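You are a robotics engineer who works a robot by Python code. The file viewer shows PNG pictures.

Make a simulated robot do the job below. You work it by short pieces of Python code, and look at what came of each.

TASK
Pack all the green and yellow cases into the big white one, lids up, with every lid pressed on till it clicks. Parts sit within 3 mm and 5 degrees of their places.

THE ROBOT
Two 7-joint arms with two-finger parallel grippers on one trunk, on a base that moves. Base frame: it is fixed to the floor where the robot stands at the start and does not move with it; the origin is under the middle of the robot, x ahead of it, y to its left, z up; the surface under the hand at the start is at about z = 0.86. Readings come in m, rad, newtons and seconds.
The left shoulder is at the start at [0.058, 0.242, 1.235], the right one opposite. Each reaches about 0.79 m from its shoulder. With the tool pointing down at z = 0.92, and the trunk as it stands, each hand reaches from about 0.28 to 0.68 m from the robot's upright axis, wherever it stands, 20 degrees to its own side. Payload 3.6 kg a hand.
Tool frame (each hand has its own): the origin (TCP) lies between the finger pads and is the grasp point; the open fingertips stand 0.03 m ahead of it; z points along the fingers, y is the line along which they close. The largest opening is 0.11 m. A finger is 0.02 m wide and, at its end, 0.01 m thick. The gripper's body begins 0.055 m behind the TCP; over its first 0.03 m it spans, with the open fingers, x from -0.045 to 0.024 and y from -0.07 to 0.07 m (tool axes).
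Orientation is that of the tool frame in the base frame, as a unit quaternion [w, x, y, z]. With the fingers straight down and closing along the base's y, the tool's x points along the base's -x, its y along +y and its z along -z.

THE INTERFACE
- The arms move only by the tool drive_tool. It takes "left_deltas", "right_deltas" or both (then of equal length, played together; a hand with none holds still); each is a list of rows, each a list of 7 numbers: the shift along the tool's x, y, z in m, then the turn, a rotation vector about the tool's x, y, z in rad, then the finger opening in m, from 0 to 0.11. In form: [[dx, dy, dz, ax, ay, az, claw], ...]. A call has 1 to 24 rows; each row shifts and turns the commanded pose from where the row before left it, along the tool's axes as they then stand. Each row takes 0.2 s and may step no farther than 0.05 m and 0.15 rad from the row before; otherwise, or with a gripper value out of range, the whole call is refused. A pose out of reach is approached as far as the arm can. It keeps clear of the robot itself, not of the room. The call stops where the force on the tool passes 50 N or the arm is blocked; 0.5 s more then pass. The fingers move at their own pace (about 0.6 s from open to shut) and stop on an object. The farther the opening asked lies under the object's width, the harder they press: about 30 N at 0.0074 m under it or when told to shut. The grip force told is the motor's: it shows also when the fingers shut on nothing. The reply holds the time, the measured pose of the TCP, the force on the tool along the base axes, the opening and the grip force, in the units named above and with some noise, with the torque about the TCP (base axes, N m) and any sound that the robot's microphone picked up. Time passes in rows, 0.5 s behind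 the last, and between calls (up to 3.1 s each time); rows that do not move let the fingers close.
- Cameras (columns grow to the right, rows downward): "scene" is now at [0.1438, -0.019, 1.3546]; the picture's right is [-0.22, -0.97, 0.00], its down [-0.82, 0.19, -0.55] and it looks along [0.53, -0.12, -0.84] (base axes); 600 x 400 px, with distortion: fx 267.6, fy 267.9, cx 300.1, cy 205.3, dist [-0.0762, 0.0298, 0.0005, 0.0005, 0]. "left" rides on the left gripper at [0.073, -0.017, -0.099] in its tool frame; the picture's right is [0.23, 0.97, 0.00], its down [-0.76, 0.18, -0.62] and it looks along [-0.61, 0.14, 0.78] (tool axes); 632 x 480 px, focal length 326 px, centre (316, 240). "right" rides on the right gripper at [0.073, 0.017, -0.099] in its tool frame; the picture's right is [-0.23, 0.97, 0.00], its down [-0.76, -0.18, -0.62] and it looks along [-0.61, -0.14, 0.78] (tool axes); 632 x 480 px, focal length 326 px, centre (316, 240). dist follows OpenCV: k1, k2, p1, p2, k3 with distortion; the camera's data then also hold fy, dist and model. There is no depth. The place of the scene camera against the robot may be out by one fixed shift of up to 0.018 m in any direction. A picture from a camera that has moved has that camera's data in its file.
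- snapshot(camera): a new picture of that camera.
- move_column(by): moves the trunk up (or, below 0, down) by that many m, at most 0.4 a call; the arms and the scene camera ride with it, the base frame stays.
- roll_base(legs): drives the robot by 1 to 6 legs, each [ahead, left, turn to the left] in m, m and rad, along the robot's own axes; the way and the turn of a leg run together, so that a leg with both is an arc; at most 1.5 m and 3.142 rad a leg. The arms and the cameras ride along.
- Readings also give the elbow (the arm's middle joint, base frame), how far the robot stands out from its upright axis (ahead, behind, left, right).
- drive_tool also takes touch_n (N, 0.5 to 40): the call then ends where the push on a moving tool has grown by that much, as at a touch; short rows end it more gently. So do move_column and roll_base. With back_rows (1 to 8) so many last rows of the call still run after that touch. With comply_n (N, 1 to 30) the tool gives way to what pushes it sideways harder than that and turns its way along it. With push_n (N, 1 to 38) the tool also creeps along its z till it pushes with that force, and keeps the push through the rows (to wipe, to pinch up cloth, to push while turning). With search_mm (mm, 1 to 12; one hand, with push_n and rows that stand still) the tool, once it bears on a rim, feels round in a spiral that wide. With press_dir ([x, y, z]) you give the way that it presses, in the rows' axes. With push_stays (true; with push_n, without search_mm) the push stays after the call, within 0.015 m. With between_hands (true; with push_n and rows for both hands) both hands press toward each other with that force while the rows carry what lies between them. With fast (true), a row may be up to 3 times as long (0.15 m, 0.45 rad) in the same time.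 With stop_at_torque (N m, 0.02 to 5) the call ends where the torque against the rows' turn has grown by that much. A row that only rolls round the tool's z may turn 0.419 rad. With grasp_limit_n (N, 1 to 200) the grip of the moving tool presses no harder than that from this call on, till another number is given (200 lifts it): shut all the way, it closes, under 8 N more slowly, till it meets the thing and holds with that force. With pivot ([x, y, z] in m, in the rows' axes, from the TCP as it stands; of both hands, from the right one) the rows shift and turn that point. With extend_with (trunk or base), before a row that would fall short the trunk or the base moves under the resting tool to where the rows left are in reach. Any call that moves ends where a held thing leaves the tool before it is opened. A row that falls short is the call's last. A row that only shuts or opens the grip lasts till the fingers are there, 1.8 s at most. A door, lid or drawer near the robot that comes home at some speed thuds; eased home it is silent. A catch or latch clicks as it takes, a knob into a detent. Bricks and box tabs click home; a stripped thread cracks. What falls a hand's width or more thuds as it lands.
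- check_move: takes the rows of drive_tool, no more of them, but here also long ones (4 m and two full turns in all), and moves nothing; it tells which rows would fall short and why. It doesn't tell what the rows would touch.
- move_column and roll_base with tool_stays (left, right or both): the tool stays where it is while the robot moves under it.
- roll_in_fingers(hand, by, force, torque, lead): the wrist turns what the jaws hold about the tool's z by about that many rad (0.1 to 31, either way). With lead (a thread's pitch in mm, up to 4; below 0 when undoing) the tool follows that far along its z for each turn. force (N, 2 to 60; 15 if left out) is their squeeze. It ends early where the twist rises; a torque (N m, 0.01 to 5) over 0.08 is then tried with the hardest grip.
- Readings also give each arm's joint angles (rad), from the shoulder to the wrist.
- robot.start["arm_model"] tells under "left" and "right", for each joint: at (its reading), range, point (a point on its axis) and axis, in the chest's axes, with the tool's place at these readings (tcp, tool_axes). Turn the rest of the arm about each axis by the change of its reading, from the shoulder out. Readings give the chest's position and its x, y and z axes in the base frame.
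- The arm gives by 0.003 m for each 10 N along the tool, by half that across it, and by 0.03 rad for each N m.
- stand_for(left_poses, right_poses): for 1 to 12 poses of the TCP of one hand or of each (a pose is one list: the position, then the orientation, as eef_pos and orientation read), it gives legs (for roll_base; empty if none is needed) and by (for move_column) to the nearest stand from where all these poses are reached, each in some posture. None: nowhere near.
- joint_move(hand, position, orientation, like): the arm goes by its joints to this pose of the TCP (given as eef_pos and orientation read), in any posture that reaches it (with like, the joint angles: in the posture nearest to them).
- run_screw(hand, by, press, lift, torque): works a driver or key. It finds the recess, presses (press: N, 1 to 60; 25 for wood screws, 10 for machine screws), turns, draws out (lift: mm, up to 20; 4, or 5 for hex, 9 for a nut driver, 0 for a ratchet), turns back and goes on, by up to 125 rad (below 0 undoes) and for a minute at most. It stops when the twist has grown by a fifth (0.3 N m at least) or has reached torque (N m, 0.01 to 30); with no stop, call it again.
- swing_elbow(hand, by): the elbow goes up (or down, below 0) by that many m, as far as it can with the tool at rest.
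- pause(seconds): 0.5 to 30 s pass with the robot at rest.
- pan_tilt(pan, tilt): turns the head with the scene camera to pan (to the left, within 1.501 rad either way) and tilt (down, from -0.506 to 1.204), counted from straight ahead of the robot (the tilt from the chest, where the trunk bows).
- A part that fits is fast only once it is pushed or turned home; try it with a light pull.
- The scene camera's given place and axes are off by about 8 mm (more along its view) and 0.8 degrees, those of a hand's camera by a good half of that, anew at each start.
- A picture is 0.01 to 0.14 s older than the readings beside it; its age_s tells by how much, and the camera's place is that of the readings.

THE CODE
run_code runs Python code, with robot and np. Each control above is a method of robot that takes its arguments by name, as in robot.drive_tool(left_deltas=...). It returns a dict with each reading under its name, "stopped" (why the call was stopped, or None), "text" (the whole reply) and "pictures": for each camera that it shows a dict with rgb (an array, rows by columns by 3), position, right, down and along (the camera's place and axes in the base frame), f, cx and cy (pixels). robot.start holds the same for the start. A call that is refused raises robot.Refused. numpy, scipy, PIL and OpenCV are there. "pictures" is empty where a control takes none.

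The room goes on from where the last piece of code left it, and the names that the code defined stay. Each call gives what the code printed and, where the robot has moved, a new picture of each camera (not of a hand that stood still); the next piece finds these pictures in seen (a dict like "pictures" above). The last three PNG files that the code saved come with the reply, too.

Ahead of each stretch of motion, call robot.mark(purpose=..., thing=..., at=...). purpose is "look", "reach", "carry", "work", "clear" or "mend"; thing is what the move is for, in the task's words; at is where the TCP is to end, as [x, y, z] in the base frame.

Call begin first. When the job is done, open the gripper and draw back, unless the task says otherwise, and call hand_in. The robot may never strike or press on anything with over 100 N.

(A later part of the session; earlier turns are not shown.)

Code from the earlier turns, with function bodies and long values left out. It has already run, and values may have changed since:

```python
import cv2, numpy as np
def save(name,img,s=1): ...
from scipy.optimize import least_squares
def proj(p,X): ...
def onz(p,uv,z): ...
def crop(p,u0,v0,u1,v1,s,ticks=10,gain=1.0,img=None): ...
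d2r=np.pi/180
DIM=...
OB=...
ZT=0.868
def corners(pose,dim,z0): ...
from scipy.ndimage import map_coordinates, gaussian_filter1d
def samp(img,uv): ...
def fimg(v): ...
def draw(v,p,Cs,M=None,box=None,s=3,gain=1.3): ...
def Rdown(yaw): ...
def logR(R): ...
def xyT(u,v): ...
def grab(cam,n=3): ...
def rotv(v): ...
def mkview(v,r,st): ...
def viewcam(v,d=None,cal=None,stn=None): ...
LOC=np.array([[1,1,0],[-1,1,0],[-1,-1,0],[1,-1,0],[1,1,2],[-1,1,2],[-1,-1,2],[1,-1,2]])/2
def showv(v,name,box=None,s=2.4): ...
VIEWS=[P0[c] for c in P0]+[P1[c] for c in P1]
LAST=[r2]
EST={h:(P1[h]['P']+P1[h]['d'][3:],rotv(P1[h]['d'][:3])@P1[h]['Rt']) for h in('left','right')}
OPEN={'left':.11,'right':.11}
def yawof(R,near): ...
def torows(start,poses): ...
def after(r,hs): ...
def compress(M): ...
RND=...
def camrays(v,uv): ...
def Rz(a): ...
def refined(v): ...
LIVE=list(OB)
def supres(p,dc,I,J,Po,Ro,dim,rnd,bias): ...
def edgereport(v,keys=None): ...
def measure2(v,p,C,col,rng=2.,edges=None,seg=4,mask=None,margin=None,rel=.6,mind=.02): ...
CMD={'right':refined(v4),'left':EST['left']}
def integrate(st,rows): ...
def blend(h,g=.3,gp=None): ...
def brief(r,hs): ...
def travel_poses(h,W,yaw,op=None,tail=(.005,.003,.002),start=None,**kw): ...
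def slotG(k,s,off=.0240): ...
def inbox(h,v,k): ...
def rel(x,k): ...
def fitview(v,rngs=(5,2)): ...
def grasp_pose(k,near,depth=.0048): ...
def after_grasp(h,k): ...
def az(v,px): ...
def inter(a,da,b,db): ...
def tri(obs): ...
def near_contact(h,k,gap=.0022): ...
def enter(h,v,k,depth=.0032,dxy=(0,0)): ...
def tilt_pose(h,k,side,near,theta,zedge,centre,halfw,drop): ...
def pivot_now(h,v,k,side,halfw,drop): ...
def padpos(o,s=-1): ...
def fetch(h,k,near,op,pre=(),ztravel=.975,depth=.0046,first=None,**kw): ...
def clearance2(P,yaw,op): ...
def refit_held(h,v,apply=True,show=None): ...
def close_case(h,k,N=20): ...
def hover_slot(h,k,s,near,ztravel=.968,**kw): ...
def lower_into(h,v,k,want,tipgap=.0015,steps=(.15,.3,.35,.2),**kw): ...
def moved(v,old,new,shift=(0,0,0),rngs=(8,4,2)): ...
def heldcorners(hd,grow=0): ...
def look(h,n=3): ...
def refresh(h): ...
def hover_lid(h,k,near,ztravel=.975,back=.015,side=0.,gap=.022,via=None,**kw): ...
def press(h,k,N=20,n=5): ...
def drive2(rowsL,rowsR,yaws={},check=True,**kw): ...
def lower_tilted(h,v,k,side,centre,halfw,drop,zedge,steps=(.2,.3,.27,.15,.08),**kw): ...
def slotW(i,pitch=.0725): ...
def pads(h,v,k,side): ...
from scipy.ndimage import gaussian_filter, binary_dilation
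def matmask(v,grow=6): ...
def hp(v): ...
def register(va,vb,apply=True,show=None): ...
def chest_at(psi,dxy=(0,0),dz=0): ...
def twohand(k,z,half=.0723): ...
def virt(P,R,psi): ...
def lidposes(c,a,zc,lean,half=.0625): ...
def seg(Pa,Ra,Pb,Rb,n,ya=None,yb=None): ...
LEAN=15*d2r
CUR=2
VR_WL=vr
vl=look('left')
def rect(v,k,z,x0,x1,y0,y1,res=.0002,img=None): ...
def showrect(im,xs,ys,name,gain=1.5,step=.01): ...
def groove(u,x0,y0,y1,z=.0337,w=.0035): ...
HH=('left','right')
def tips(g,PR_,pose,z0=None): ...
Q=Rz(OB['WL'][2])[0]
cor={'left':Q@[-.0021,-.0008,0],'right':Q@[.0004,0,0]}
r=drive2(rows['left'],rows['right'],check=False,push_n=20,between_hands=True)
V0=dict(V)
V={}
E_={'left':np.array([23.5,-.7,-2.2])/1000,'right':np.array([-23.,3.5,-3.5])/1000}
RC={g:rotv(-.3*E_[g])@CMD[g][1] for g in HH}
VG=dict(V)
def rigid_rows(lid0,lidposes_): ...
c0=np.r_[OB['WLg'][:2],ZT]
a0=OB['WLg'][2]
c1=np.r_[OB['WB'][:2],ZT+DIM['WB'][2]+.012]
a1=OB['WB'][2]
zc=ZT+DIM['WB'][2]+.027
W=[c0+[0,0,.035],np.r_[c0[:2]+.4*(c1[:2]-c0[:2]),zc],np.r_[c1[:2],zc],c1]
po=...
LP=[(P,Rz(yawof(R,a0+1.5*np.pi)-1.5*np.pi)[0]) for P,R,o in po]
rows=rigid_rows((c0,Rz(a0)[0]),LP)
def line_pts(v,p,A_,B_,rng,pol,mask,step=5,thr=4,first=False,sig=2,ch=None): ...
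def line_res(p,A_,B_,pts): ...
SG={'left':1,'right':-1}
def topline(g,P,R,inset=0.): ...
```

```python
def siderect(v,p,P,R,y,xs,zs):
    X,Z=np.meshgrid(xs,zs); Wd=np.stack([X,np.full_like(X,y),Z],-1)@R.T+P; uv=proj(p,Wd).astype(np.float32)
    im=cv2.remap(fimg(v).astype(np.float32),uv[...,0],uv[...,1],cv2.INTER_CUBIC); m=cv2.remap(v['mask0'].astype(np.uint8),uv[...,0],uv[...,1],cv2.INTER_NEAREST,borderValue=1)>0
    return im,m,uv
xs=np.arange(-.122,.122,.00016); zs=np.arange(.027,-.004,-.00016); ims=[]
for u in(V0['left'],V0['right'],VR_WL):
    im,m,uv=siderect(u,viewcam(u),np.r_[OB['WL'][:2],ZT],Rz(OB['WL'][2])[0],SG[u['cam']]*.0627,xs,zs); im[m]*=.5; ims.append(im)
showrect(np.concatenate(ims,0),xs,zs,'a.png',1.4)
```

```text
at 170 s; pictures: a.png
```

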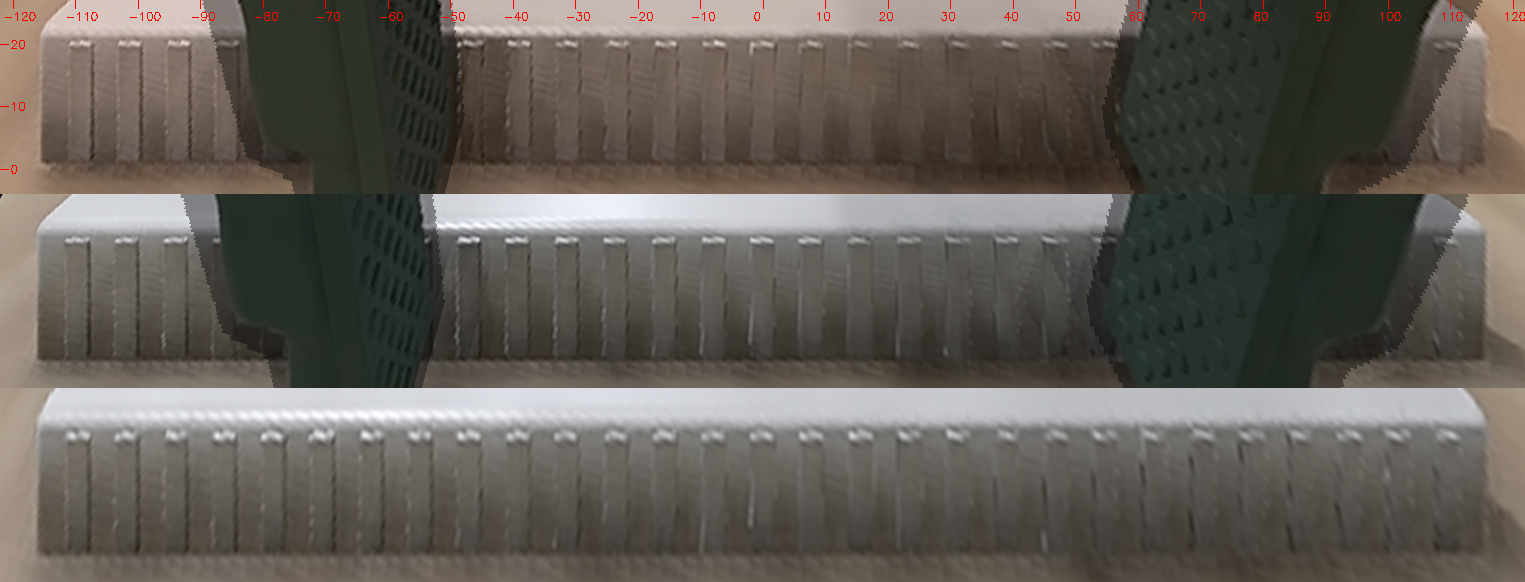

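```python
RIB=[.00781,.0627,.0200]
def ribX(g,i,rb=None):
    rb=RIB if rb is None else rb; i=np.asarray(i,float); return np.stack([i*rb[0],np.full_like(i,SG[g]*rb[1]),np.full_like(i,rb[2])],-1)
def find_ribs(v,p,P,R,wx=.003,wz=.004):
    g=v['cam']; res=.0001; xs=np.arange(-.118,.118,res); zs=np.arange(RIB[2]+wz+.002,RIB[2]-wz-.002,-res)
    im,m,uv=siderect(v,p,P,R,SG[g]*RIB[1],xs,zs); I=im.mean(2); I=gaussian_filter(I,(2.5,1)); d2=-(np.roll(I,7,0)+np.roll(I,-7,0)-2*I)
    box=lambda A_,w:cv2.blur(A_,(w,1)); sh=int(round(RIB[0]/2/res)); Bx=box(gaussian_filter(d2,(1,3)),37); Rsp=Bx-.5*(np.roll(Bx,sh,1)+np.roll(Bx,-sh,1))
    md=cv2.dilate(m.astype(np.uint8),np.ones((1,41),np.uint8))>0; Rsp[md]=0; Rsp[:15]=Rsp[-15:]=0
    idx=np.arange(-14,15); cs=np.round((idx*RIB[0]-xs[0])/res).astype(int); nx=int(wx/res); best=None
    for sc in np.arange(-.02,.0201,.004):
      for sl in np.arange(-.02,.0201,.004):
        S_=sum(np.roll(Rsp,-int(round(sl*i*RIB[0]/res)),0)[:,np.clip(np.arange(c-nx,c+nx+1)+int(round(sc*i*RIB[0]/res)),0,len(xs)-1)] for i,c in zip(idx,cs)); k=np.unravel_index(S_.argmax(),S_.shape)
        if best is None or S_[k]>best[0]: best=(S_[k],k,sc,sl)
    _,k,sc,sl=best; out=[]
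    for i,c in zip(idx,cs):
        r0_=k[0]+int(round(sl*i*RIB[0]/res)); c0_=c-nx+k[1]+int(round(sc*i*RIB[0]/res))
        if not(12<r0_<len(zs)-12 and 12<c0_<len(xs)-12) or md[r0_,c0_]: continue
        w=Rsp[r0_-7:r0_+8,c0_-11:c0_+12]; a,b=np.unravel_index(w.argmax(),w.shape)
        if a in(0,14) or b in(0,22) or w[a,b]<4 or md[r0_-7:r0_+8,c0_-11+b].all(): continue
        out.append([i,*uv[r0_-7+a,c0_-11+b],min(1,w[a,b]/25)])
    return np.array(out)
CALV=[V0['left'],V0['right'],VR_WL]; P_=np.r_[OB['WL'][:2],ZT]; R_=Rz(OB['WL'][2])[0]
for u in CALV:
    u['ribs']=find_ribs(u,viewcam(u),P_,R_); rb=u['ribs']; e=rb[:,1:3]-proj(viewcam(u),ribX(u['cam'],rb[:,0])@R_.T+P_)
    print(u['cam'],len(rb)); print(np.round(np.c_[rb[:,0],e,rb[:,3]].T,2))
```

```text
left 17
[[-1.4e+01 -1.3e+01 -1.2e+01 -6.0e+00 -5.0e+00 -4.0e+00 -3.0e+00 -2.0e+00
  -1.0e+00  0.0e+00  1.0e+00  2.0e+00  3.0e+00  4.0e+00  5.0e+00  6.0e+00
   7.0e+00]
 [ 2.3e-01  4.6e-01  5.8e-01 -3.8e-01  6.0e-02 -1.8e-01  2.5e-01  2.3e-01
  -0.0e+00 -2.1e-01 -3.0e-02 -2.4e-01 -6.0e-02  3.1e-01 -1.0e-01  6.0e-02
  -1.3e-01]
 [ 2.3e-01  2.7e-01  4.8e-01  1.0e-01  1.8e-01  1.4e-01  2.2e-01  2.1e-01
   1.7e-01 -4.0e-02  1.6e-01 -5.0e-02 -1.0e-02  6.0e-02 -2.0e-02 -1.5e-01
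  -3.0e-02]
 [ 1.0e+00  1.0e+00  1.0e+00  1.0e+00  1.0e+00  1.0e+00  1.0e+00  1.0e+00
   1.0e+00  1.0e+00  1.0e+00  1.0e+00  1.0e+00  1.0e+00  1.0e+00  1.0e+00
   1.0e+00]]
right 16
[[-14.   -13.   -12.    -6.    -5.    -4.    -3.    -2.    -1.     0.
    1.     2.     3.     4.     5.     6.  ]
 [  0.84   0.61   0.65   0.39   0.67   0.24   0.7    0.55   0.36   0.4
    0.64   1.11   0.08   0.12  -0.05   0.4 ]
 [ -0.75  -0.71  -0.71  -0.63  -0.68  -0.6   -0.86  -0.65  -0.61  -0.61
   -0.83  -0.91  -0.54  -0.54  -0.51  -0.59]
 [  1.     1.     1.     1.     1.     1.     1.     1.     1.     1.
    1.     1.     1.     1.     1.     1.  ]]
right 29
[[-1.4e+01 -1.3e+01 -1.2e+01 -1.1e+01 -1.0e+01 -9.0e+00 -8.0e+00 -7.0e+00
  -6.0e+00 -5.0e+00 -4.0e+00 -3.0e+00 -2.0e+00 -1.0e+00  0.0e+00  1.0e+00
   2.0e+00  3.0e+00  4.0e+00  5.0e+00  6.0e+00  7.0e+00  8.0e+00  9.0e+00
   1.0e+01  1.1e+01  1.2e+01  1.3e+01  1.4e+01]
 [ 1.2e-01  2.8e-01  1.0e-02  2.4e-01  4.1e-01  1.3e-01 -1.0e-02  2.1e-01
   2.4e-01  2.8e-01  4.6e-01  1.8e-01  3.8e-01  4.1e-01  4.5e-01  3.1e-01
   1.8e-01  6.0e-02  9.0e-02 -3.0e-02  1.4e-01  4.0e-02  2.0e-01  2.3e-01
  -2.0e-02 -1.0e-02  1.6e-01 -1.0e-01 -7.0e-02]
 [-6.1e-01 -7.5e-01 -5.7e-01 -6.2e-01 -7.7e-01 -5.9e-01 -5.6e-01 -6.0e-01
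  -6.1e-01 -6.1e-01 -7.6e-01 -5.8e-01 -6.3e-01 -6.3e-01 -6.3e-01 -6.0e-01
  -5.7e-01 -5.4e-01 -4.4e-01 -5.1e-01 -4.5e-01 -5.2e-01 -4.5e-01 -4.6e-01
  -5.0e-01 -4.0e-01 -4.4e-01 -3.8e-01 -3.8e-01]
 [ 1.0e+00  1.0e+00  1.0e+00  1.0e+00  1.0e+00  1.0e+00  1.0e+00  1.0e+00
   1.0e+00  1.0e+00  1.0e+00  1.0e+00  1.0e+00  1.0e+00  1.0e+00  1.0e+00
   1.0e+00  1.0e+00  1.0e+00  1.0e+00  1.0e+00  1.0e+00  1.0e+00  1.0e+00
   1.0e+00  1.0e+00  1.0e+00  1.0e+00  1.0e+00]]
at 170 s; pictures: none, as the robot has not moved
```

```python
def lidC(P,R): return (LOC*np.array(DIM['WL']))@R.T+P
def twomeasure(V,lid,rng=3,wx=.003,wz=.004,wb=True):
    P,R=lid
    for g in HH:
        v=V[g]; p=viewcam(v); v['ribs']=find_ribs(v,p,P,R,wx,wz); C=lidC(P,R)
        M=measure2(v,p,C,'W',rng=rng,mask=v['mask0'],edges={(5,6),(4,7)}); v['lidM']=M; v['lidc']=np.array(compress(M)).reshape(-1,5) if len(M)>2 else np.zeros((0,5))
def twofit(V,lid,table=False,tipy=None,sdv=(.0025,.001),extra=None,verbose=True):
    P0_,R0_=lid; un=lambda x:((P0_+x[:3],rotv(x[3:6])@R0_),{'left':x[6:12],'right':x[12:18]})
    def f(x,parts=False):
        (P,R),d=un(x); out={}
        for g in HH:
            v=V[g]; p=viewcam(v,d[g]); rb=v['ribs']; e=(rb[:,1:3]-proj(p,ribX(g,rb[:,0])@R.T+P))*rb[:,3:4]; out[g+' ribs']=(e/[.45,.3]).ravel()
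            c=v['lidc']; n=len(c)
            if n: out[g+' ends']=supres(p,camrays(v,c[:,2:4]),c[:,0].astype(int),c[:,1].astype(int),np.tile(P,(n,1)),np.tile(R,(n,1,1)),np.tile(DIM['WL'],(n,1)),np.tile(RND['WL'],(n,1)),0)*c[:,4]*.7
            if extra: out.update(extra(g,v,p))
            Pt,Rt=v['P']+d[g][3:],rotv(d[g][:3])@v['Rt']
            if tipy: out[g+' tips']=np.array([(R.T@(Pt+Rt@[-.0098,s*.054,.03]-P))[1]*SG[g]-tipy[g] for s in(-1,1)])/.00015
            out[g+' prior']=d[g]/([sdv[0]]*3+[sdv[1]]*3)
        out['lid']=np.r_[(P[2]-ZT)/.00005,R[2,:2]/.0003] if table else np.r_[x[:3]/.02,x[3:6]/.1]
        return out if parts else np.concatenate(list(out.values()))
    r=least_squares(f,np.r_[np.zeros(6),V['left'].get('d',np.zeros(6)),V['right'].get('d',np.zeros(6))],x_scale=.001,loss='soft_l1',f_scale=1.5); lid,d=un(r.x)
    for g in HH: V[g]['d']=d[g]
    if verbose:
        print('sd lid',np.round(np.sqrt(np.diag(np.linalg.inv(r.jac.T@r.jac)))[:6]*1000,2),{k:(len(a),round(float(np.sqrt(np.mean(a**2))),2)) for k,a in f(r.x,True).items() if len(a)})
        for g in HH:
            Pt,Rt=refined(V[g]); print(g,'d',np.round(d[g]*1000,1),'tips',np.round([lid[1].T@(Pt+Rt@[-.0098,s*.054,.03]-lid[0])*1000 for s in(-1,1)],2).tolist())
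    return lid
# rest pictures before the squeeze, to check the rib model
Vt={g:dict(V0[g]) for g in HH}; lid=(np.r_[OB['WL'][:2],ZT],Rz(OB['WL'][2])[0]); twomeasure(Vt,lid,2); l2=twofit(Vt,lid,True,sdv=(.0014,.0007)); print(np.round((l2[0]-lid[0])*1000,2),np.round(logR(l2[1]@lid[1].T)*1000,2))
for g in HH: VG[g]['d']=np.zeros(6)
lid=(np.r_[OB['WL'][:2],ZT],Rz(OB['WL'][2])[0])
for rng in(4,2): twomeasure(VG,lid,rng); lid=twofit(VG,lid,True)
print(np.round((lid[0]-np.r_[OB['WL'][:2],ZT])*1000,2),np.round(logR(lid[1]@Rz(OB['WL'][2])[0].T)*1000,2)); LID0=lid
```

```text
sd lid [0.54 0.89 0.05 0.3  0.29 1.51] {'left ribs': (34, 0.4), 'left ends': (2, 0.13), 'left prior': (6, 0.78), 'right ribs': (32, 0.48), 'right ends': (2, 0.28), 'right prior': (6, 0.7), 'lid': (3, 0.05)}
left d [ 0.   0.  -0.5 -0.3  1.1  0.6] tips [[-51.89, 70.22, 14.23], [56.11, 70.23, 13.94]]
right d [ 0.2  0.4  0.1  0.3 -1.1  0. ] tips [[53.81, -69.13, 13.97], [-54.19, -68.86, 14.37]]
[-0.26 -0.6  -0.  ] [-0.02 -0.02  0.11]
sd lid [0.71 0.97 0.05 0.3  0.3  1.92] {'left ribs': (34, 0.47), 'left ends': (4, 0.32), 'left prior': (6, 0.53), 'right ribs': (34, 0.48), 'right ends': (4, 0.17), 'right prior': (6, 0.47), 'lid': (3, 0.03)}
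left d [ 0.5 -0.3 -0.5  0.   1.1 -0.7] tips [[-53.83, 63.93, 12.88], [54.17, 64.03, 12.16]]
right d [ 0.4  0.8  0.3 -0.  -1.1  0.1] tips [[54.68, -64.0, 14.72], [-53.32, -63.97, 14.77]]
sd lid [0.71 0.97 0.05 0.3  0.3  1.92] {'left ribs': (34, 0.45), 'left ends': (4, 0.3), 'left prior': (6, 0.54), 'right ribs': (34, 0.46), 'right ends': (4, 0.17), 'right prior': (6, 0.47), 'lid': (3, 0.03)}
left d [ 0.6 -0.2 -0.6  0.   1.1 -0.7] tips [[-53.83, 63.93, 12.87], [54.17, 64.0, 12.15]]
right d [ 0.4  0.8  0.4 -0.  -1.1  0.1] tips [[54.68, -64.0, 14.72], [-53.32, -63.97, 14.77]]
[-0.52 -0.99  0.  ] [-0.01 -0.01 -3.55]
at 170 s; pictures: none, as the robot has not moved
```

```python
TIPY={'left':.06397,'right':.06399}
for g in HH:
    EST[g]=refined(VG[g]); CMD[g]=(EST[g][0]-np.array(LAST[0][g+'_contact_force'])*.00015,RC[g])
INH={g:(EST[g][1].T@(LID0[0]-EST[g][0]),EST[g][1].T@LID0[1]) for g in HH}
c0=LID0[0]; a0=np.arctan2(LID0[1][1,0],LID0[1][0,0]); c1=np.r_[OB['WB'][:2],ZT+DIM['WB'][2]+.012]; a1=OB['WB'][2]; zc=ZT+DIM['WB'][2]+.027
W=[c0+[0,0,.035],np.r_[c0[:2]+.4*(c1[:2]-c0[:2]),zc],np.r_[c1[:2],zc],c1]
po,_=travel_poses('left',W,a1+1.5*np.pi,start=(c0,Rdown(a0+1.5*np.pi)),s0=.04,s1=.02,rad=.025,vmax=.034,ramp=3.5,tail=(.003,))
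LP=[(P,Rz(yawof(R,a0+1.5*np.pi)-1.5*np.pi)[0]) for P,R,o in po]
rows=rigid_rows((c0,Rz(a0)[0]),LP); print(len(LP))
def drive_lid(rows,check=True,**kw):
    if check:
        c=robot.check_move(left_deltas=rows['left'],right_deltas=rows['right'])
        if 'every row' not in c['text']: print('CHECK',c['text']); raise RuntimeError('not in reach')
    r=robot.drive_tool(left_deltas=rows['left'],right_deltas=rows['right'],**kw); after(r,HH); brief(r,HH)
    for g in HH:
        CMD[g]=integrate(CMD[g],rows[g]); OPEN[g]=rows[g][-1][6]; print(g,'est-cmd mm',np.round((EST[g][0]-CMD[g][0])*1000,1),'mrad',np.round(logR(EST[g][1]@CMD[g][1].T)*1000,1),'elbow',r[g+'_elbow'])
    return r
robot.mark(purpose='carry',thing='white lid',at=(integrate(CMD['left'],rows['left'])[0]-[0,0,.012]).tolist())
r=drive_lid(rows,push_n=20,between_hands=True)
V={}
for g in HH: V[g]=look(g,6); V[g]['keys']=['WB']; save(g+'.png',V[g]['rgb'][:340],2.4)
```

```text
20
t 174.4 stopped=None
 left P[0.554, 0.1711, 0.9619] F[2.6, 12.3, -0.2] T[-0.88, 0.18, 0.09] op 0.0996 gf 0.0 q[1.25, 1.27, -0.67, 2.36, -2.11, 2.01, 2.49]
 right P[0.5529, 0.1209, 0.961] F[-3.3, -13.9, 0.3] T[0.92, -0.19, 0.1] op 0.1005 gf 0.0 q[1.83, -0.4, -1.33, 1.02, -2.12, 1.88, 1.87]
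  >> right hand out of reach, approached as far as the arm can: row 20 (row 20: joint 2 at its end (1 is at the shoulder); short by 0.0 m and 0.0 rad)
left est-cmd mm [ -5.1 -52.1   2.6] mrad [-23.8   5.4   4.6] elbow [0.5561, 0.4933, 1.042]
right est-cmd mm [ 8.1 52.3 -0.5] mrad [ 27.5  -8.  -10.2] elbow [0.3257, -0.1111, 1.0899]
at 174 s; pictures: scene, right, left, left.png, right.png
```

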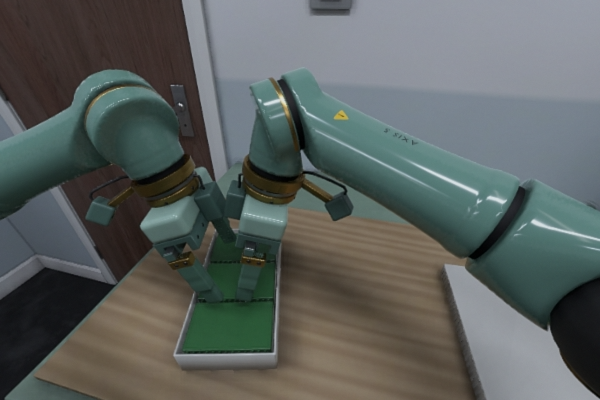

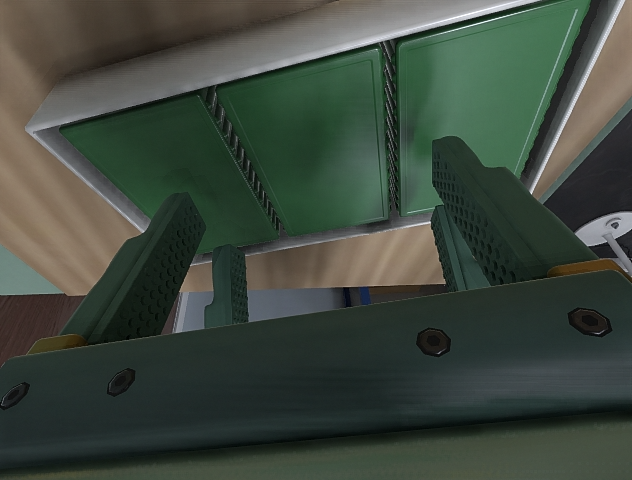

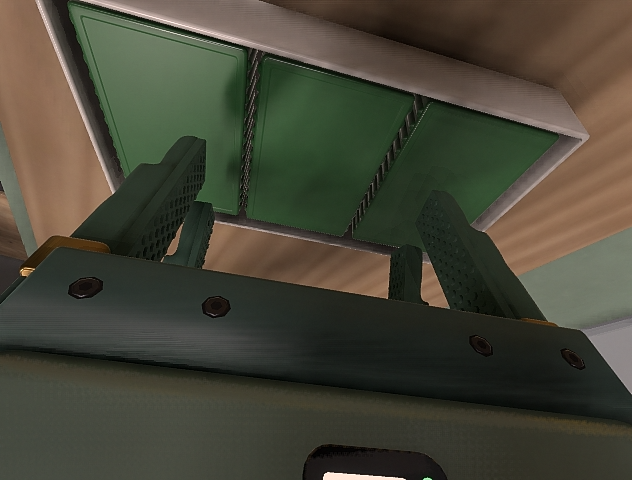

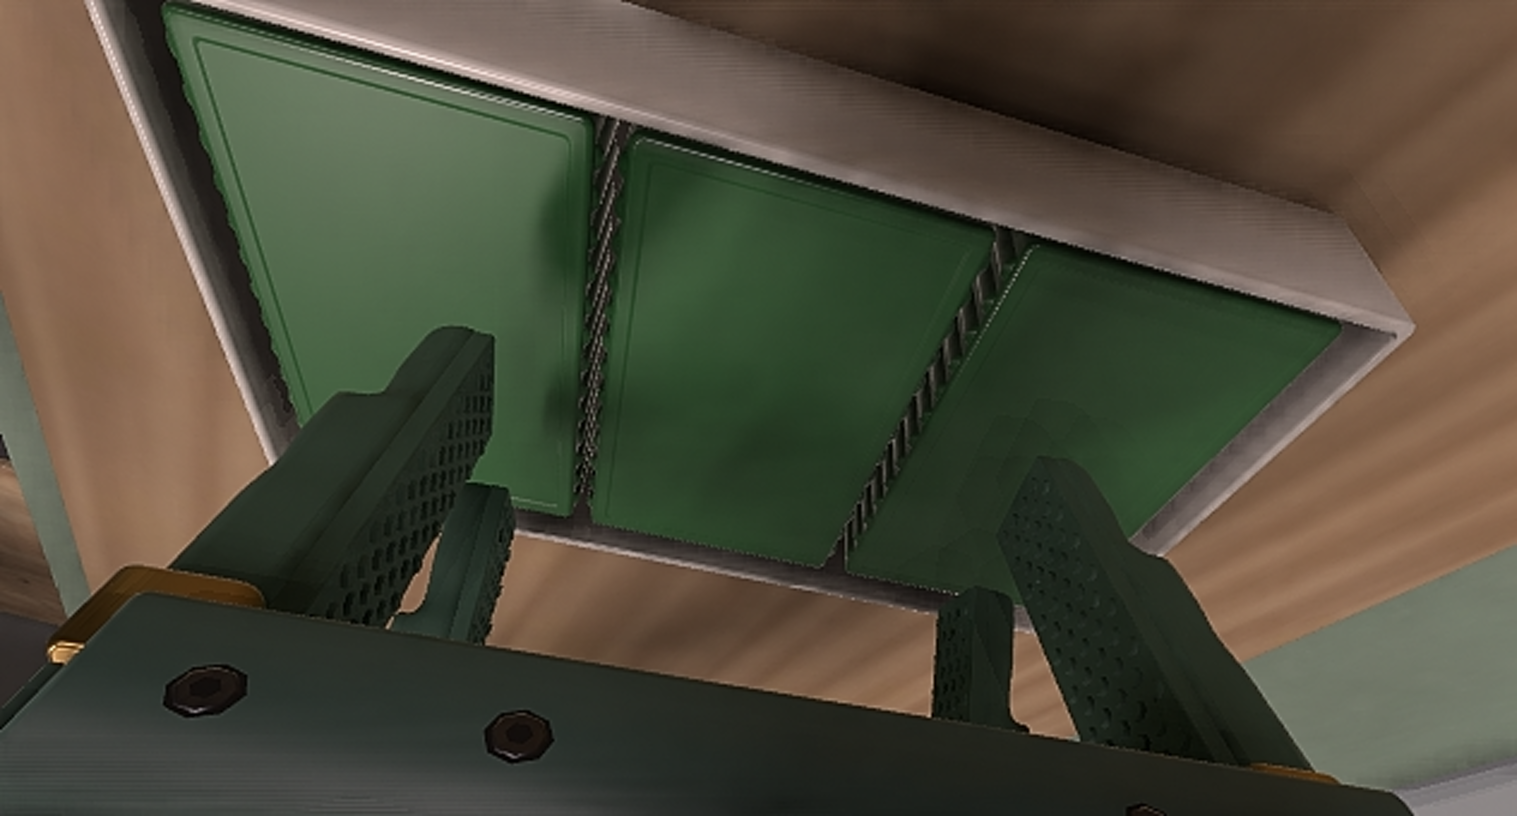

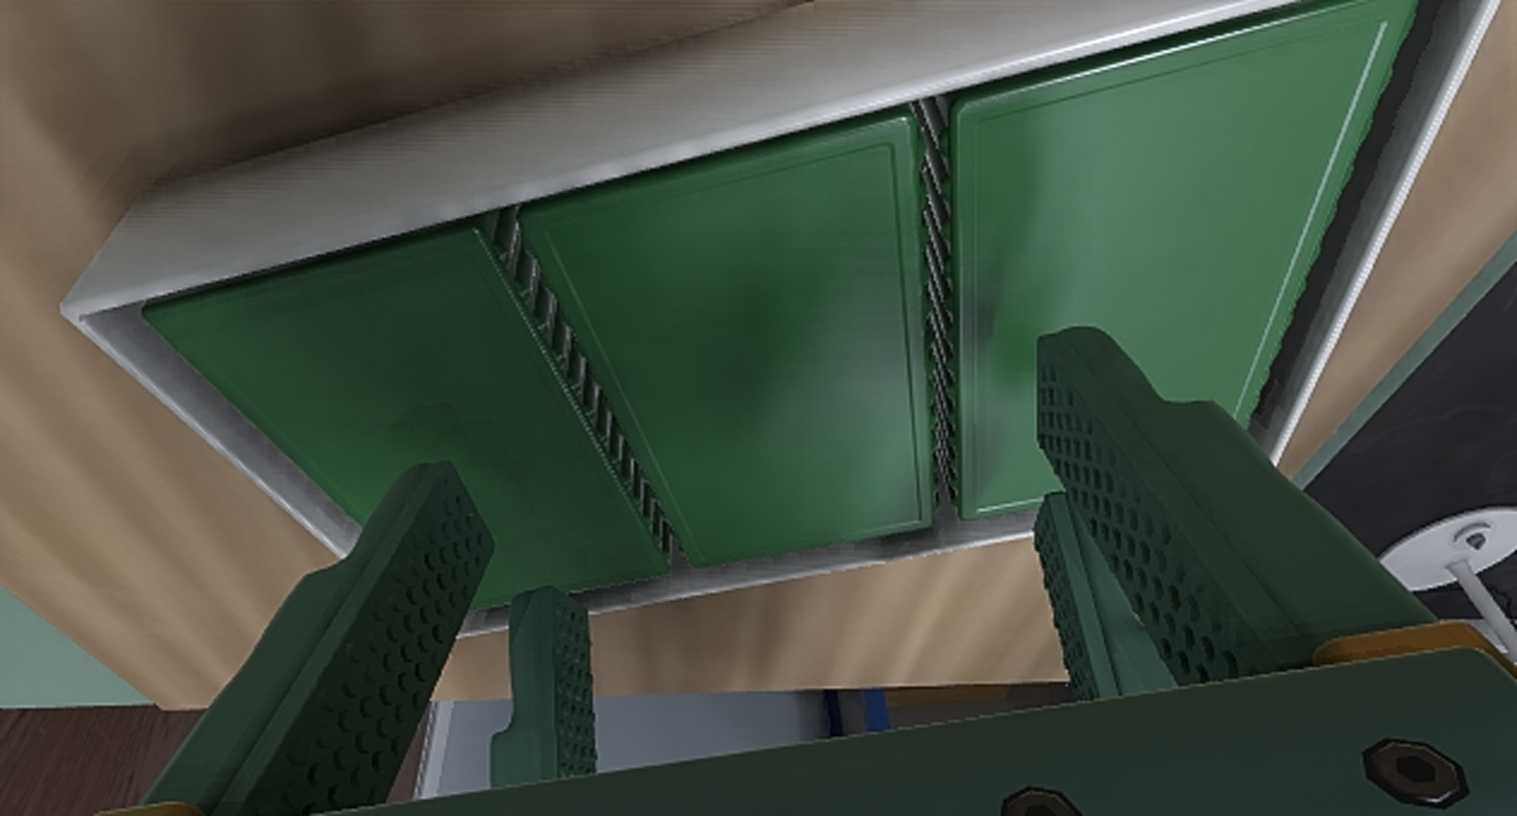

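```python
print(LAST[0]['text'])
sn=robot.snapshot(camera='scene'); print({k:sn[k] for k in sn if 'force' in k})
vs=mkview(grab('scene',6),LAST[0],CUR); vs['keys']=['WB']; vs['mask']=np.zeros(vs['rgb'].shape[:2],bool); vs['held']=None
vs0=[u for u in VIEWS if u['cam']=='scene'][-1]; vs['d']=vs0['d'].copy(); p=viewcam(vs)
save('a.png',draw(vs,p,[corners(OB['WL'],DIM['WL'],ZT),corners(OB['WB'],DIM['WB'],ZT)],None,(400,240,600,400),6))
print('white stand',onz(viewcam(V['right']),[[610,230],[575,235],[631,215]],0.))
print('boxes',onz(viewcam(vl),[[552,312],[618,268],[631,380],[622,258]],0.),onz(viewcam(vl),[[552,312],[618,268]],0.25))
```

```text
t: 174.4
left_eef_pos: [0.554, 0.1711, 0.9619]
left_orientation: [0.095, 0.729, 0.67, -0.107]
left_contact_force: [2.6, 12.3, -0.2]
left_wrist_torque: [-0.88, 0.18, 0.09]
left_opening: 0.0996
left_finger_force: 0.0
left_joint angles: [1.246, 1.274, -0.672, 2.361, -2.107, 2.007, 2.489]
left_elbow: [0.5561, 0.4933, 1.042]
right_eef_pos: [0.5529, 0.1209, 0.961]
right_orientation: [0.109, -0.663, 0.734, 0.094]
right_contact_force: [-3.3, -13.9, 0.3]
right_wrist_torque: [0.92, -0.19, 0.1]
right_opening: 0.1005
right_finger_force: 0.0
right_joint angles: [1.827, -0.405, -1.33, 1.025, -2.117, 1.878, 1.873]
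right_elbow: [0.3257, -0.1111, 1.0899]
right hand out of reach, approached as far as the arm can: row 20 (row 20: joint 2 at its end (1 is at the shoulder); short by 0.0 m and 0.0 rad)
left joints allow a turn about the tool's z of: [2.967, -1.047]
right joints allow a turn about the tool's z of: [1.047, -2.967]
trunk travel left (down, up): [-0.199, 0.564]
robot x, y, heading: [0.0697, 0.1919, -0.632]
stands out: [0.514, 0.297, 0.608, 0.312]
chest position: [0.1431, 0.1357, 1.0861]
chest axes: [[0.7805, -0.5719, -0.2524], [0.591, 0.8066, -0.0002], [0.2037, -0.149, 0.9676]]
head pan, tilt: [0.499, 0.621]
{}
white stand [[-0.70654129  2.03925683  0.        ]
 [-0.51683374  2.01383943  0.        ]
 [-0.76234156  1.91292793  0.        ]]
boxes [[-0.84213856  1.51674649  0.        ]
 [-0.97416249  1.17240492  0.        ]
 [-1.7889432   2.12989822  0.        ]
 [-0.94835347  1.11075856  0.        ]] [[-0.52428936  1.24499891  0.25      ]
 [-0.6273611   0.97616975  0.25      ]]
at 174 s; pictures: a.png
```

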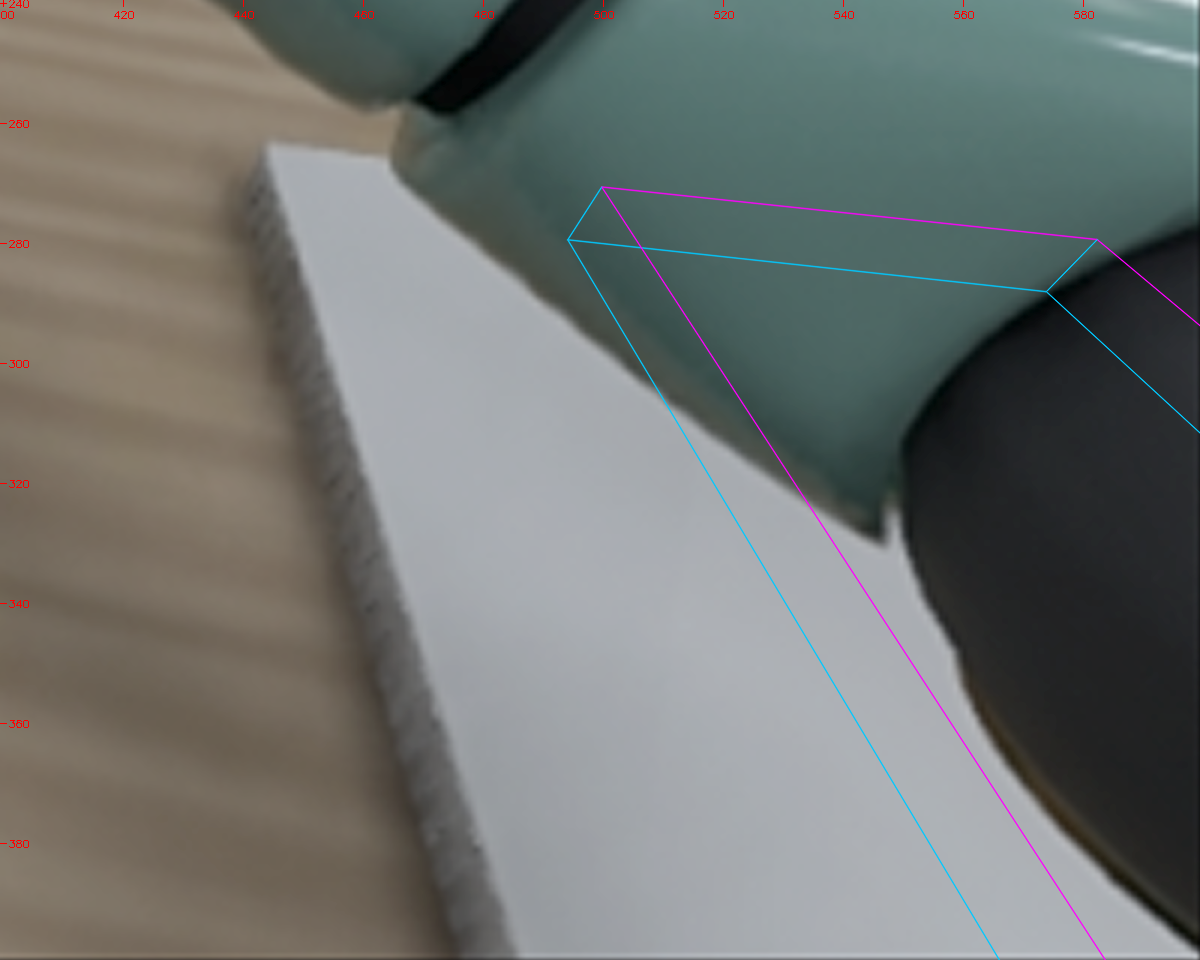

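```python
X=onz(p,[[443.8,263.3],[486,399.5],[464,265.5]],ZT+.0218); t=(X[0]-X[1])[:2]; t/=np.linalg.norm(t); a=np.arctan2(t[1],t[0]); n=np.array([-t[1],t[0]])
c=X[0,:2]-t*.1165-n*.062; print(X,c,a/d2r,np.degrees(np.arctan2(*(X[0]-X[2])[1::-1]))-90)
print('moved',np.round((c-LID0[0][:2])*1000,1)); OB['WL2']=[c[0],c[1],a]
def floormap(u,name=None):
    q=viewcam(u); q=dict(q); q['rgb']=u['rgb'].copy()
    if u['cam']!='scene': q['rgb'][u['mask0'] if 'mask0' in u else u['mask']]=(255,0,255)
    xs=np.arange(.9,-.9,-.004); ys=np.arange(1.6,-.2,-.004); Xg,Yg=np.meshgrid(xs,ys,indexing='ij'); Wd=np.stack([Xg,Yg,0*Xg],-1); uv=proj(q,Wd).astype(np.float32)
    im=cv2.remap(q['rgb'],uv[...,0],uv[...,1],cv2.INTER_LINEAR); im[((Wd-q['position'])@q['along'])<.1]=0; im=(255*(im/255.)**.55).astype(np.uint8)
    px=lambda x,y:(int((1.6-y)/.004),int((.9-x)/.004))
    for (x,y),col in(((.0697,.1919),(0,255,0)),((.13,.48),(255,255,0))): cv2.circle(im,px(x,y),int(.33/.004),col,1)
    cv2.polylines(im,[np.array([px(*xyT(u_,v_)) for u_,v_ in((.257,-.4),(.257,.54),(.95,.54))])],False,(255,0,0),1)
    return im
save('a.png',np.concatenate([np.concatenate([floormap(vl),floormap(VIEWS[64+2])],1),np.concatenate([floormap(V['right']),floormap(VIEWS[5])],1)],0),1.4)
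print([(i,u['cam'],np.round(u['P'],2).tolist()) for i,u in enumerate(VIEWS[:8]) if u['cam']!='scene'])
```

```text
[[ 0.54981328 -0.18793186  0.8922763 ]
 [ 0.36020951 -0.12394019  0.8922763 ]
 [ 0.54033898 -0.21928709  0.8922763 ]] [ 0.41960411 -0.20942192] -18.64964462134543 -16.81271421826399
moved [28.5 91.1]
[(1, 'right', [0.33, -0.1, 1.22]), (2, 'left', [0.31, 0.15, 1.21]), (4, 'right', [0.4, 0.09, 1.07]), (5, 'left', [0.38, 0.34, 1.06]), (6, 'right', [0.46, -0.16, 0.94]), (7, 'right', [0.46, -0.16, 0.91])]
at 174 s; pictures: a.png
```

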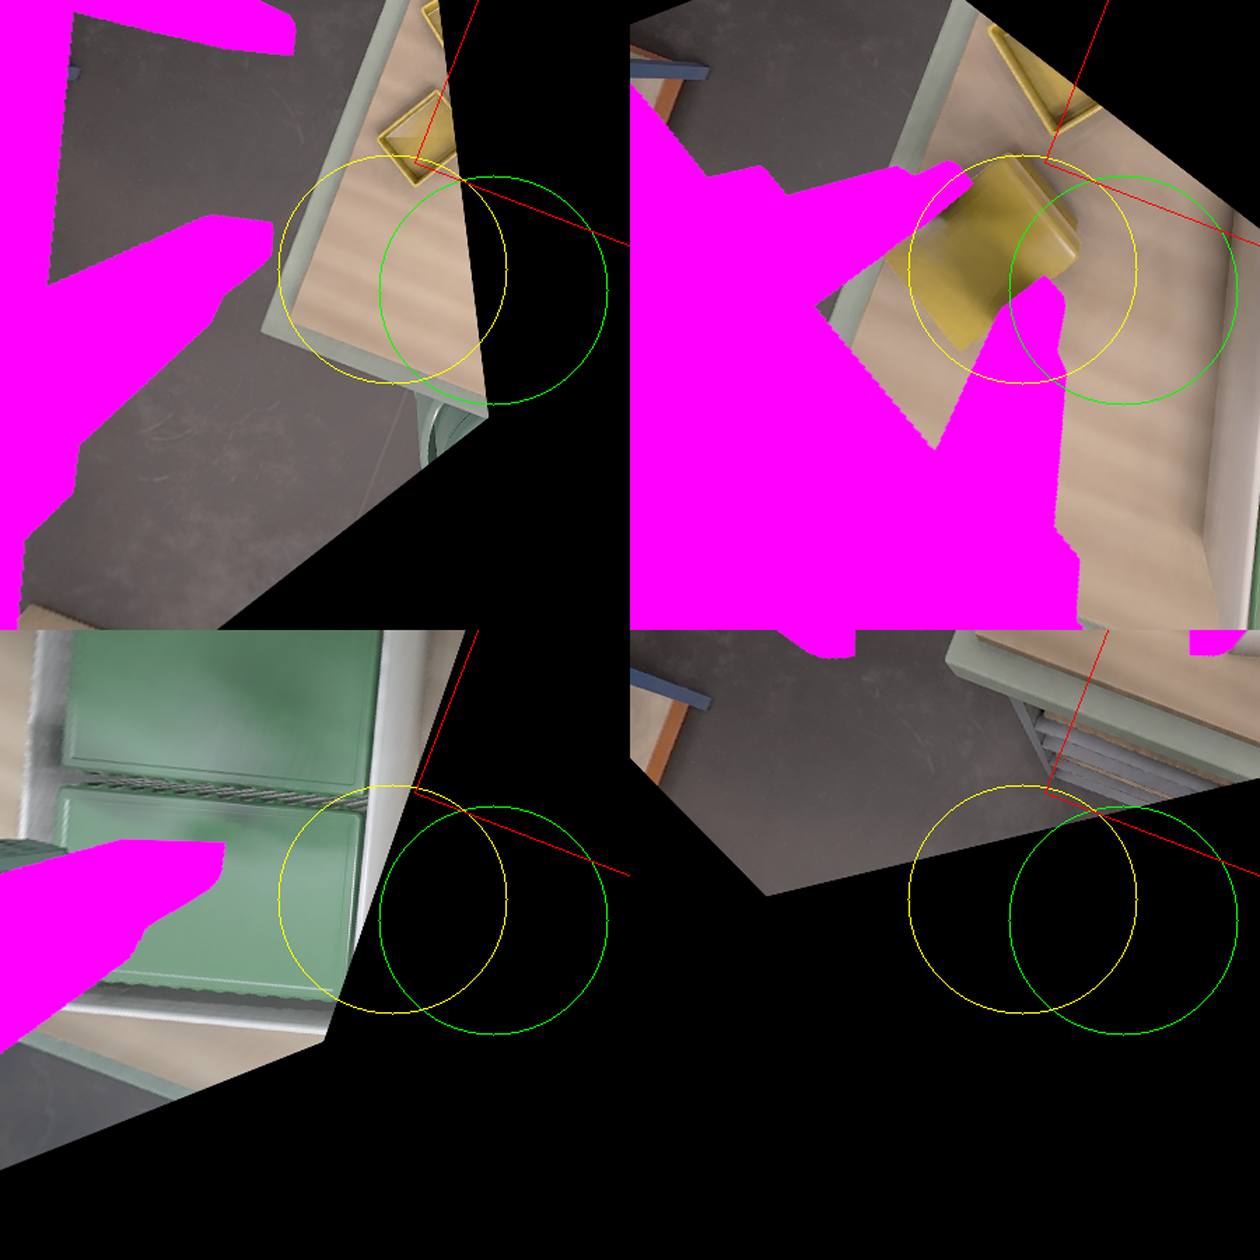

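```python
u=VIEWS[5]; save('a.png',(255*(u['rgb']/255.)**.6).astype(np.uint8),1.8); u2=VIEWS[2]; save('b.png',(255*(u2['rgb']/255.)**.6).astype(np.uint8),1.8)
print(robot.start['text'])
```

```text
t: 0.0
left_eef_pos: [0.3145, 0.15, 1.2099]
left_orientation: [-0.001, -0.002, 1.0, -0.001]
left_contact_force: [0.2, -0.8, -0.3]
left_wrist_torque: [0.0, -0.01, -0.01]
left_opening: 0.11
left_finger_force: 0.3
left_joint angles: [2.122, 0.747, -1.426, 2.224, -1.761, 2.119, -2.327]
left_elbow: [0.2818, 0.4301, 1.3462]
right_eef_pos: [0.3315, -0.1033, 1.2161]
right_orientation: [-0.001, 0.0, 1.0, 0.0]
right_contact_force: [0.0, -0.1, 0.3]
right_wrist_torque: [0.01, 0.03, 0.0]
right_opening: 0.1099
right_finger_force: 0.1
right_joint angles: [2.075, 0.571, -1.395, 2.094, -1.82, 2.142, -2.292]
right_elbow: [0.3122, -0.3861, 1.3468]
trunk travel left (down, up): [-0.35, 0.413]
robot x, y, heading: [-0.0023, 0.0007, 0.002]
stands out: [0.398, 0.278, 0.498, 0.45]
chest position: [0.0389, 0.0004, 1.2364]
chest axes: [[0.9943, 0.0, -0.1068], [0.0, 1.0, 0.0], [0.1068, 0.0, 0.9943]]
head pan, tilt: [-0.223, 0.99]
at 174 s; pictures: a.png, b.png
```

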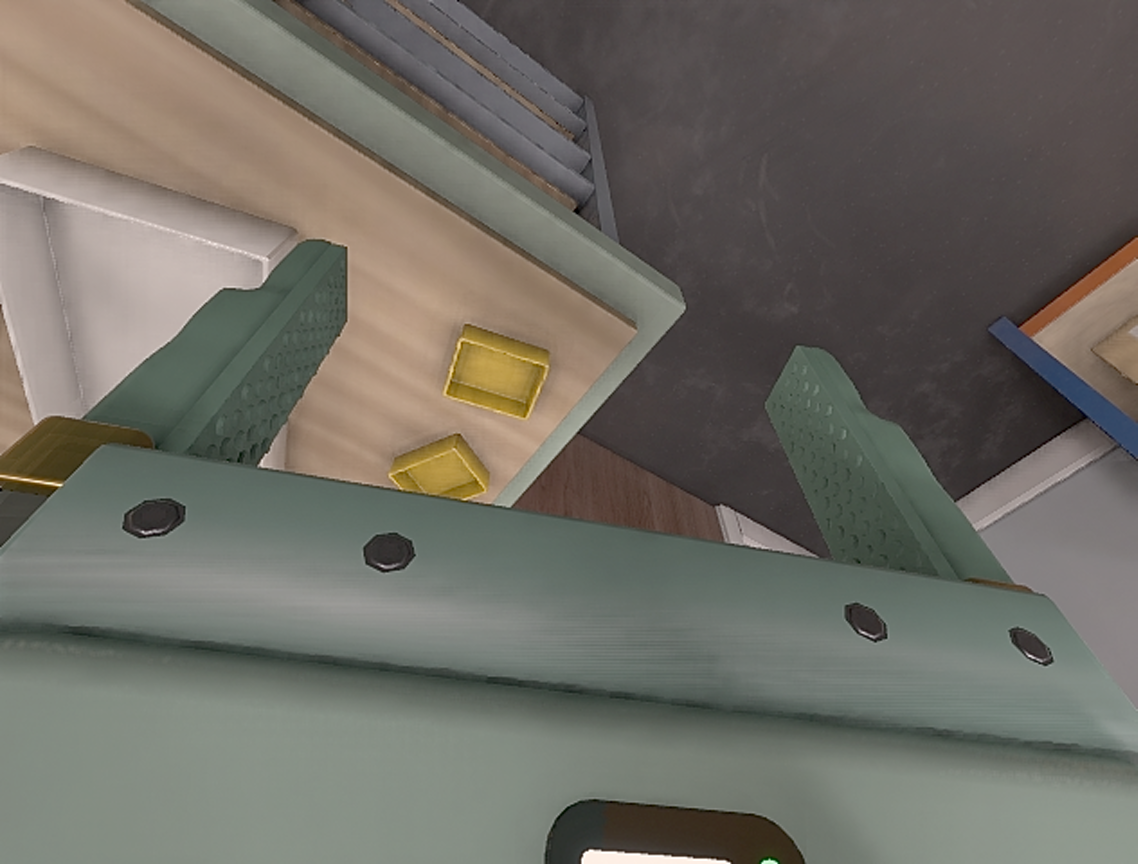

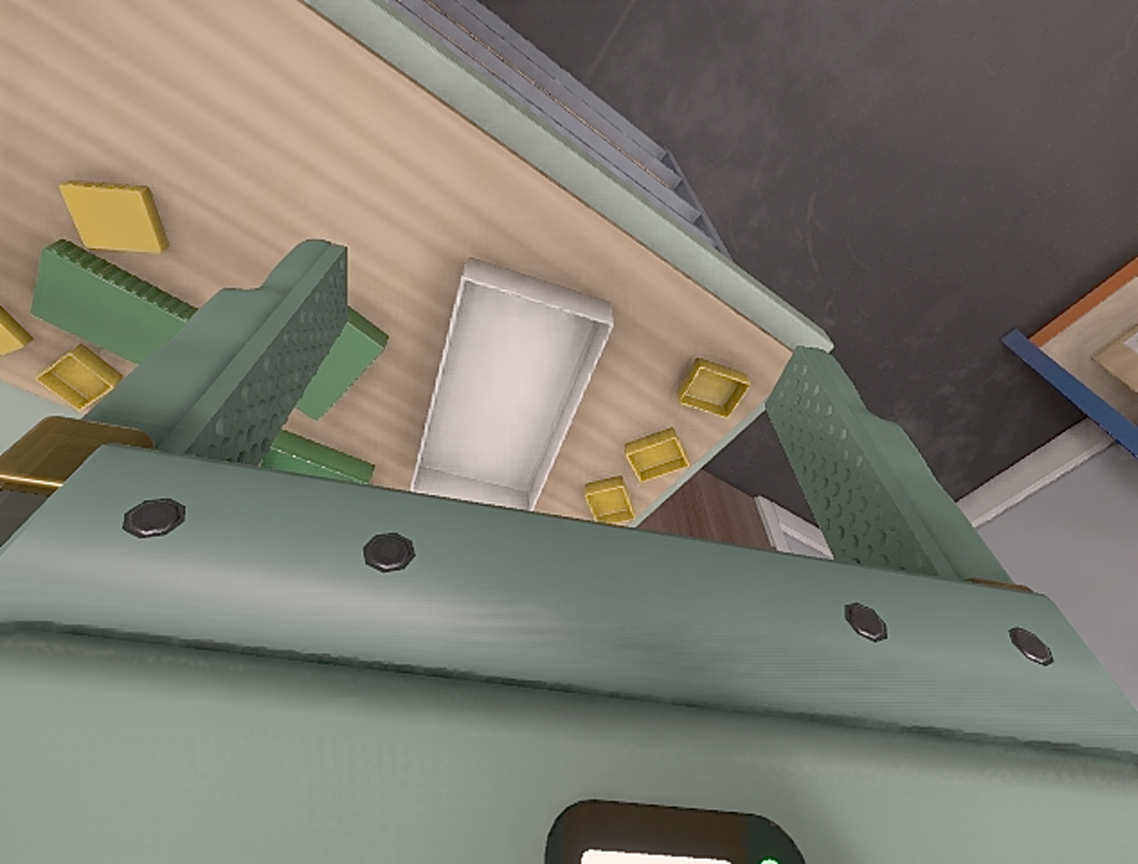

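```python
ZC=.0125; LIVE[:]=['WB','WL2']; OB.pop('WLg',None)
for g in HH:
    V[g]['keys']=['WB']; fitview(V[g],(5,3,2)); edgereport(V[g]); EST[g]=refined(V[g]); CMD[g]=(EST[g][0]-np.array(LAST[0][g+'_contact_force'])*.00015,CMD[g][1])
A=lidposes(OB['WL2'][:2],OB['WL2'][2],ZT+ZC,LEAN,half=.064+.010); yL=OB['WL2'][2]+1.5*np.pi; yR=OB['WL2'][2]-1.5*np.pi
(PL,RL),(PR,RR)=A['left'],A['right']; zt=.968
pl,_=travel_poses('left',[[PL[0],PL[1],zt],PL],yL,.10,Rend=RL,s0=.0,s1=.03,rad=.035,tail=(.006,.003),vmax=.04,ramp=1.5)
pr,_=travel_poses('right',[[PR[0],PR[1],zt],PR],yR,.10,Rend=RR,s0=.0,s1=.03,rad=.03,tail=(.006,.003),vmax=.045,ramp=1.5)
pl=[(CMD['left'][0],CMD['left'][1],.10)]*(len(pr)-len(pl))+pl
print(np.round([np.r_[a_[0],b_[0],np.linalg.norm(a_[0]-b_[0])] for a_,b_ in zip(pl,pr)],3))
rows={'left':torows(CMD['left'],pl),'right':torows(CMD['right'],pr)}
print(robot.check_move(left_deltas=rows['left'],right_deltas=rows['right'])['text'])
```

```text
view d [ 1.4 -0.2  0.3 -0.2  0.5  0.3] ZT 0.8705 {'WB': 6}
  seen-cmd mm [ -4.1 -50.6   2.4]
WB 0-4:-0.07,-0.06(w4.5) 6-5:0.01,-0.06(w5.4) 7-6:0.21,0.22(w5.1) 8-9:-0.16,-0.05(w5.2) 1-0:-0.07,0.07(w4.9) 4-7:0.04,-0.06(w5.3)
view d [-1.6  0.7 -1.  -0.2 -1.8  0.6] ZT 0.8705 {'WB': 6}
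  seen-cmd mm [ 7.7 50.2  0.4]
WB 10-11:-0.05,-0.14(w5.4) 6-5:0.01,-0.12(w5.1) 5-4:0.14,0.24(w4.8) 7-3:-0.14,-0.10(w3.8) 3-2:-0.05,-0.13(w3.4) 4-7:-0.03,0.01(w5.1)
[[ 0.555  0.171  0.962  0.549  0.111  0.962  0.06 ]
 [ 0.555  0.171  0.962  0.538  0.083  0.962  0.089]
 [ 0.552  0.163  0.962  0.522  0.041  0.963  0.125]
 [ 0.543  0.138  0.962  0.506 -0.     0.964  0.143]
 [ 0.529  0.101  0.963  0.489 -0.042  0.964  0.149]
 [ 0.516  0.063  0.964  0.473 -0.084  0.965  0.154]
 [ 0.502  0.026  0.965  0.457 -0.126  0.966  0.159]
 [ 0.489 -0.012  0.966  0.44  -0.168  0.966  0.164]
 [ 0.475 -0.05   0.966  0.424 -0.21   0.967  0.169]
 [ 0.462 -0.087  0.967  0.408 -0.252  0.967  0.173]
 [ 0.45  -0.119  0.953  0.392 -0.291  0.958  0.181]
 [ 0.449 -0.123  0.927  0.39  -0.296  0.929  0.182]
 [ 0.449 -0.123  0.918  0.39  -0.296  0.918  0.182]
 [ 0.449 -0.123  0.912  0.39  -0.296  0.912  0.182]
 [ 0.449 -0.123  0.909  0.39  -0.296  0.909  0.182]]
every row is in reach
at 174 s; pictures: scene
```

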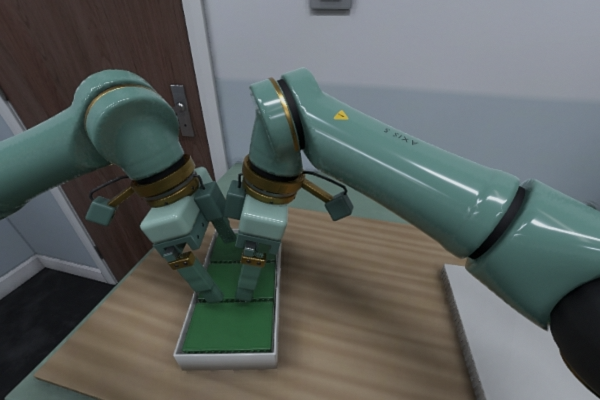

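```python
tl=(.012,.008,.005,.003)
pl,_=travel_poses('left',[[PL[0],PL[1],zt],PL],yL,.10,Rend=RL,s0=.0,s1=.02,rad=.025,tail=tl,vmax=.04,ramp=1.5)
pr,_=travel_poses('right',[[PR[0],PR[1],zt],PR],yR,.10,Rend=RR,s0=.0,s1=.02,rad=.02,tail=tl,vmax=.045,ramp=1.5)
pl=[(CMD['left'][0],CMD['left'][1],.10)]*(len(pr)-len(pl))+pl
rows={'left':torows(CMD['left'],pl),'right':torows(CMD['right'],pr)}; print(len(pl),min(np.linalg.norm(a_[0]-b_[0]) for a_,b_ in zip(pl,pr)))
robot.mark(purpose='mend',thing='white lid',at=PL.tolist())
r=drive_lid(rows)
V={}
for g in HH: V[g]=look(g,6); V[g]['d']=np.zeros(6)
lid=(np.r_[OB['WL2'][:2],ZT],Rz(OB['WL2'][2])[0])
for g in HH: save(g+'.png',draw(V[g],viewcam(V[g]),[lidC(*lid)],None,(0,0,632,340),2.4))
```

```text
16 0.06381362447439638
t 178.0 stopped=None
 left P[0.4483, -0.1243, 0.9081] F[0.8, 0.1, 0.0] T[0.0, 0.01, -0.01] op 0.0996 gf 0.3 q[1.52, 0.22, -1.19, 1.75, -2.54, 2.04, 2.61]
 right P[0.389, -0.29, 0.9101] F[-1.1, 0.2, 0.2] T[0.05, -0.01, -0.02] op 0.1005 gf 0.1 q[1.87, 0.8, -1.6, 1.66, -1.85, 1.73, 1.58]
left est-cmd mm [-0.5 -1.3 -1.3] mrad [ 1.9  1.1 -1.3] elbow [0.5683, 0.1762, 0.9993]
right est-cmd mm [-1.4  5.9  0.7] mrad [-1.2  1.8 -2.5] elbow [0.0857, -0.3757, 1.0931]
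at 178 s; pictures: scene, right, left, left.png, right.png
```

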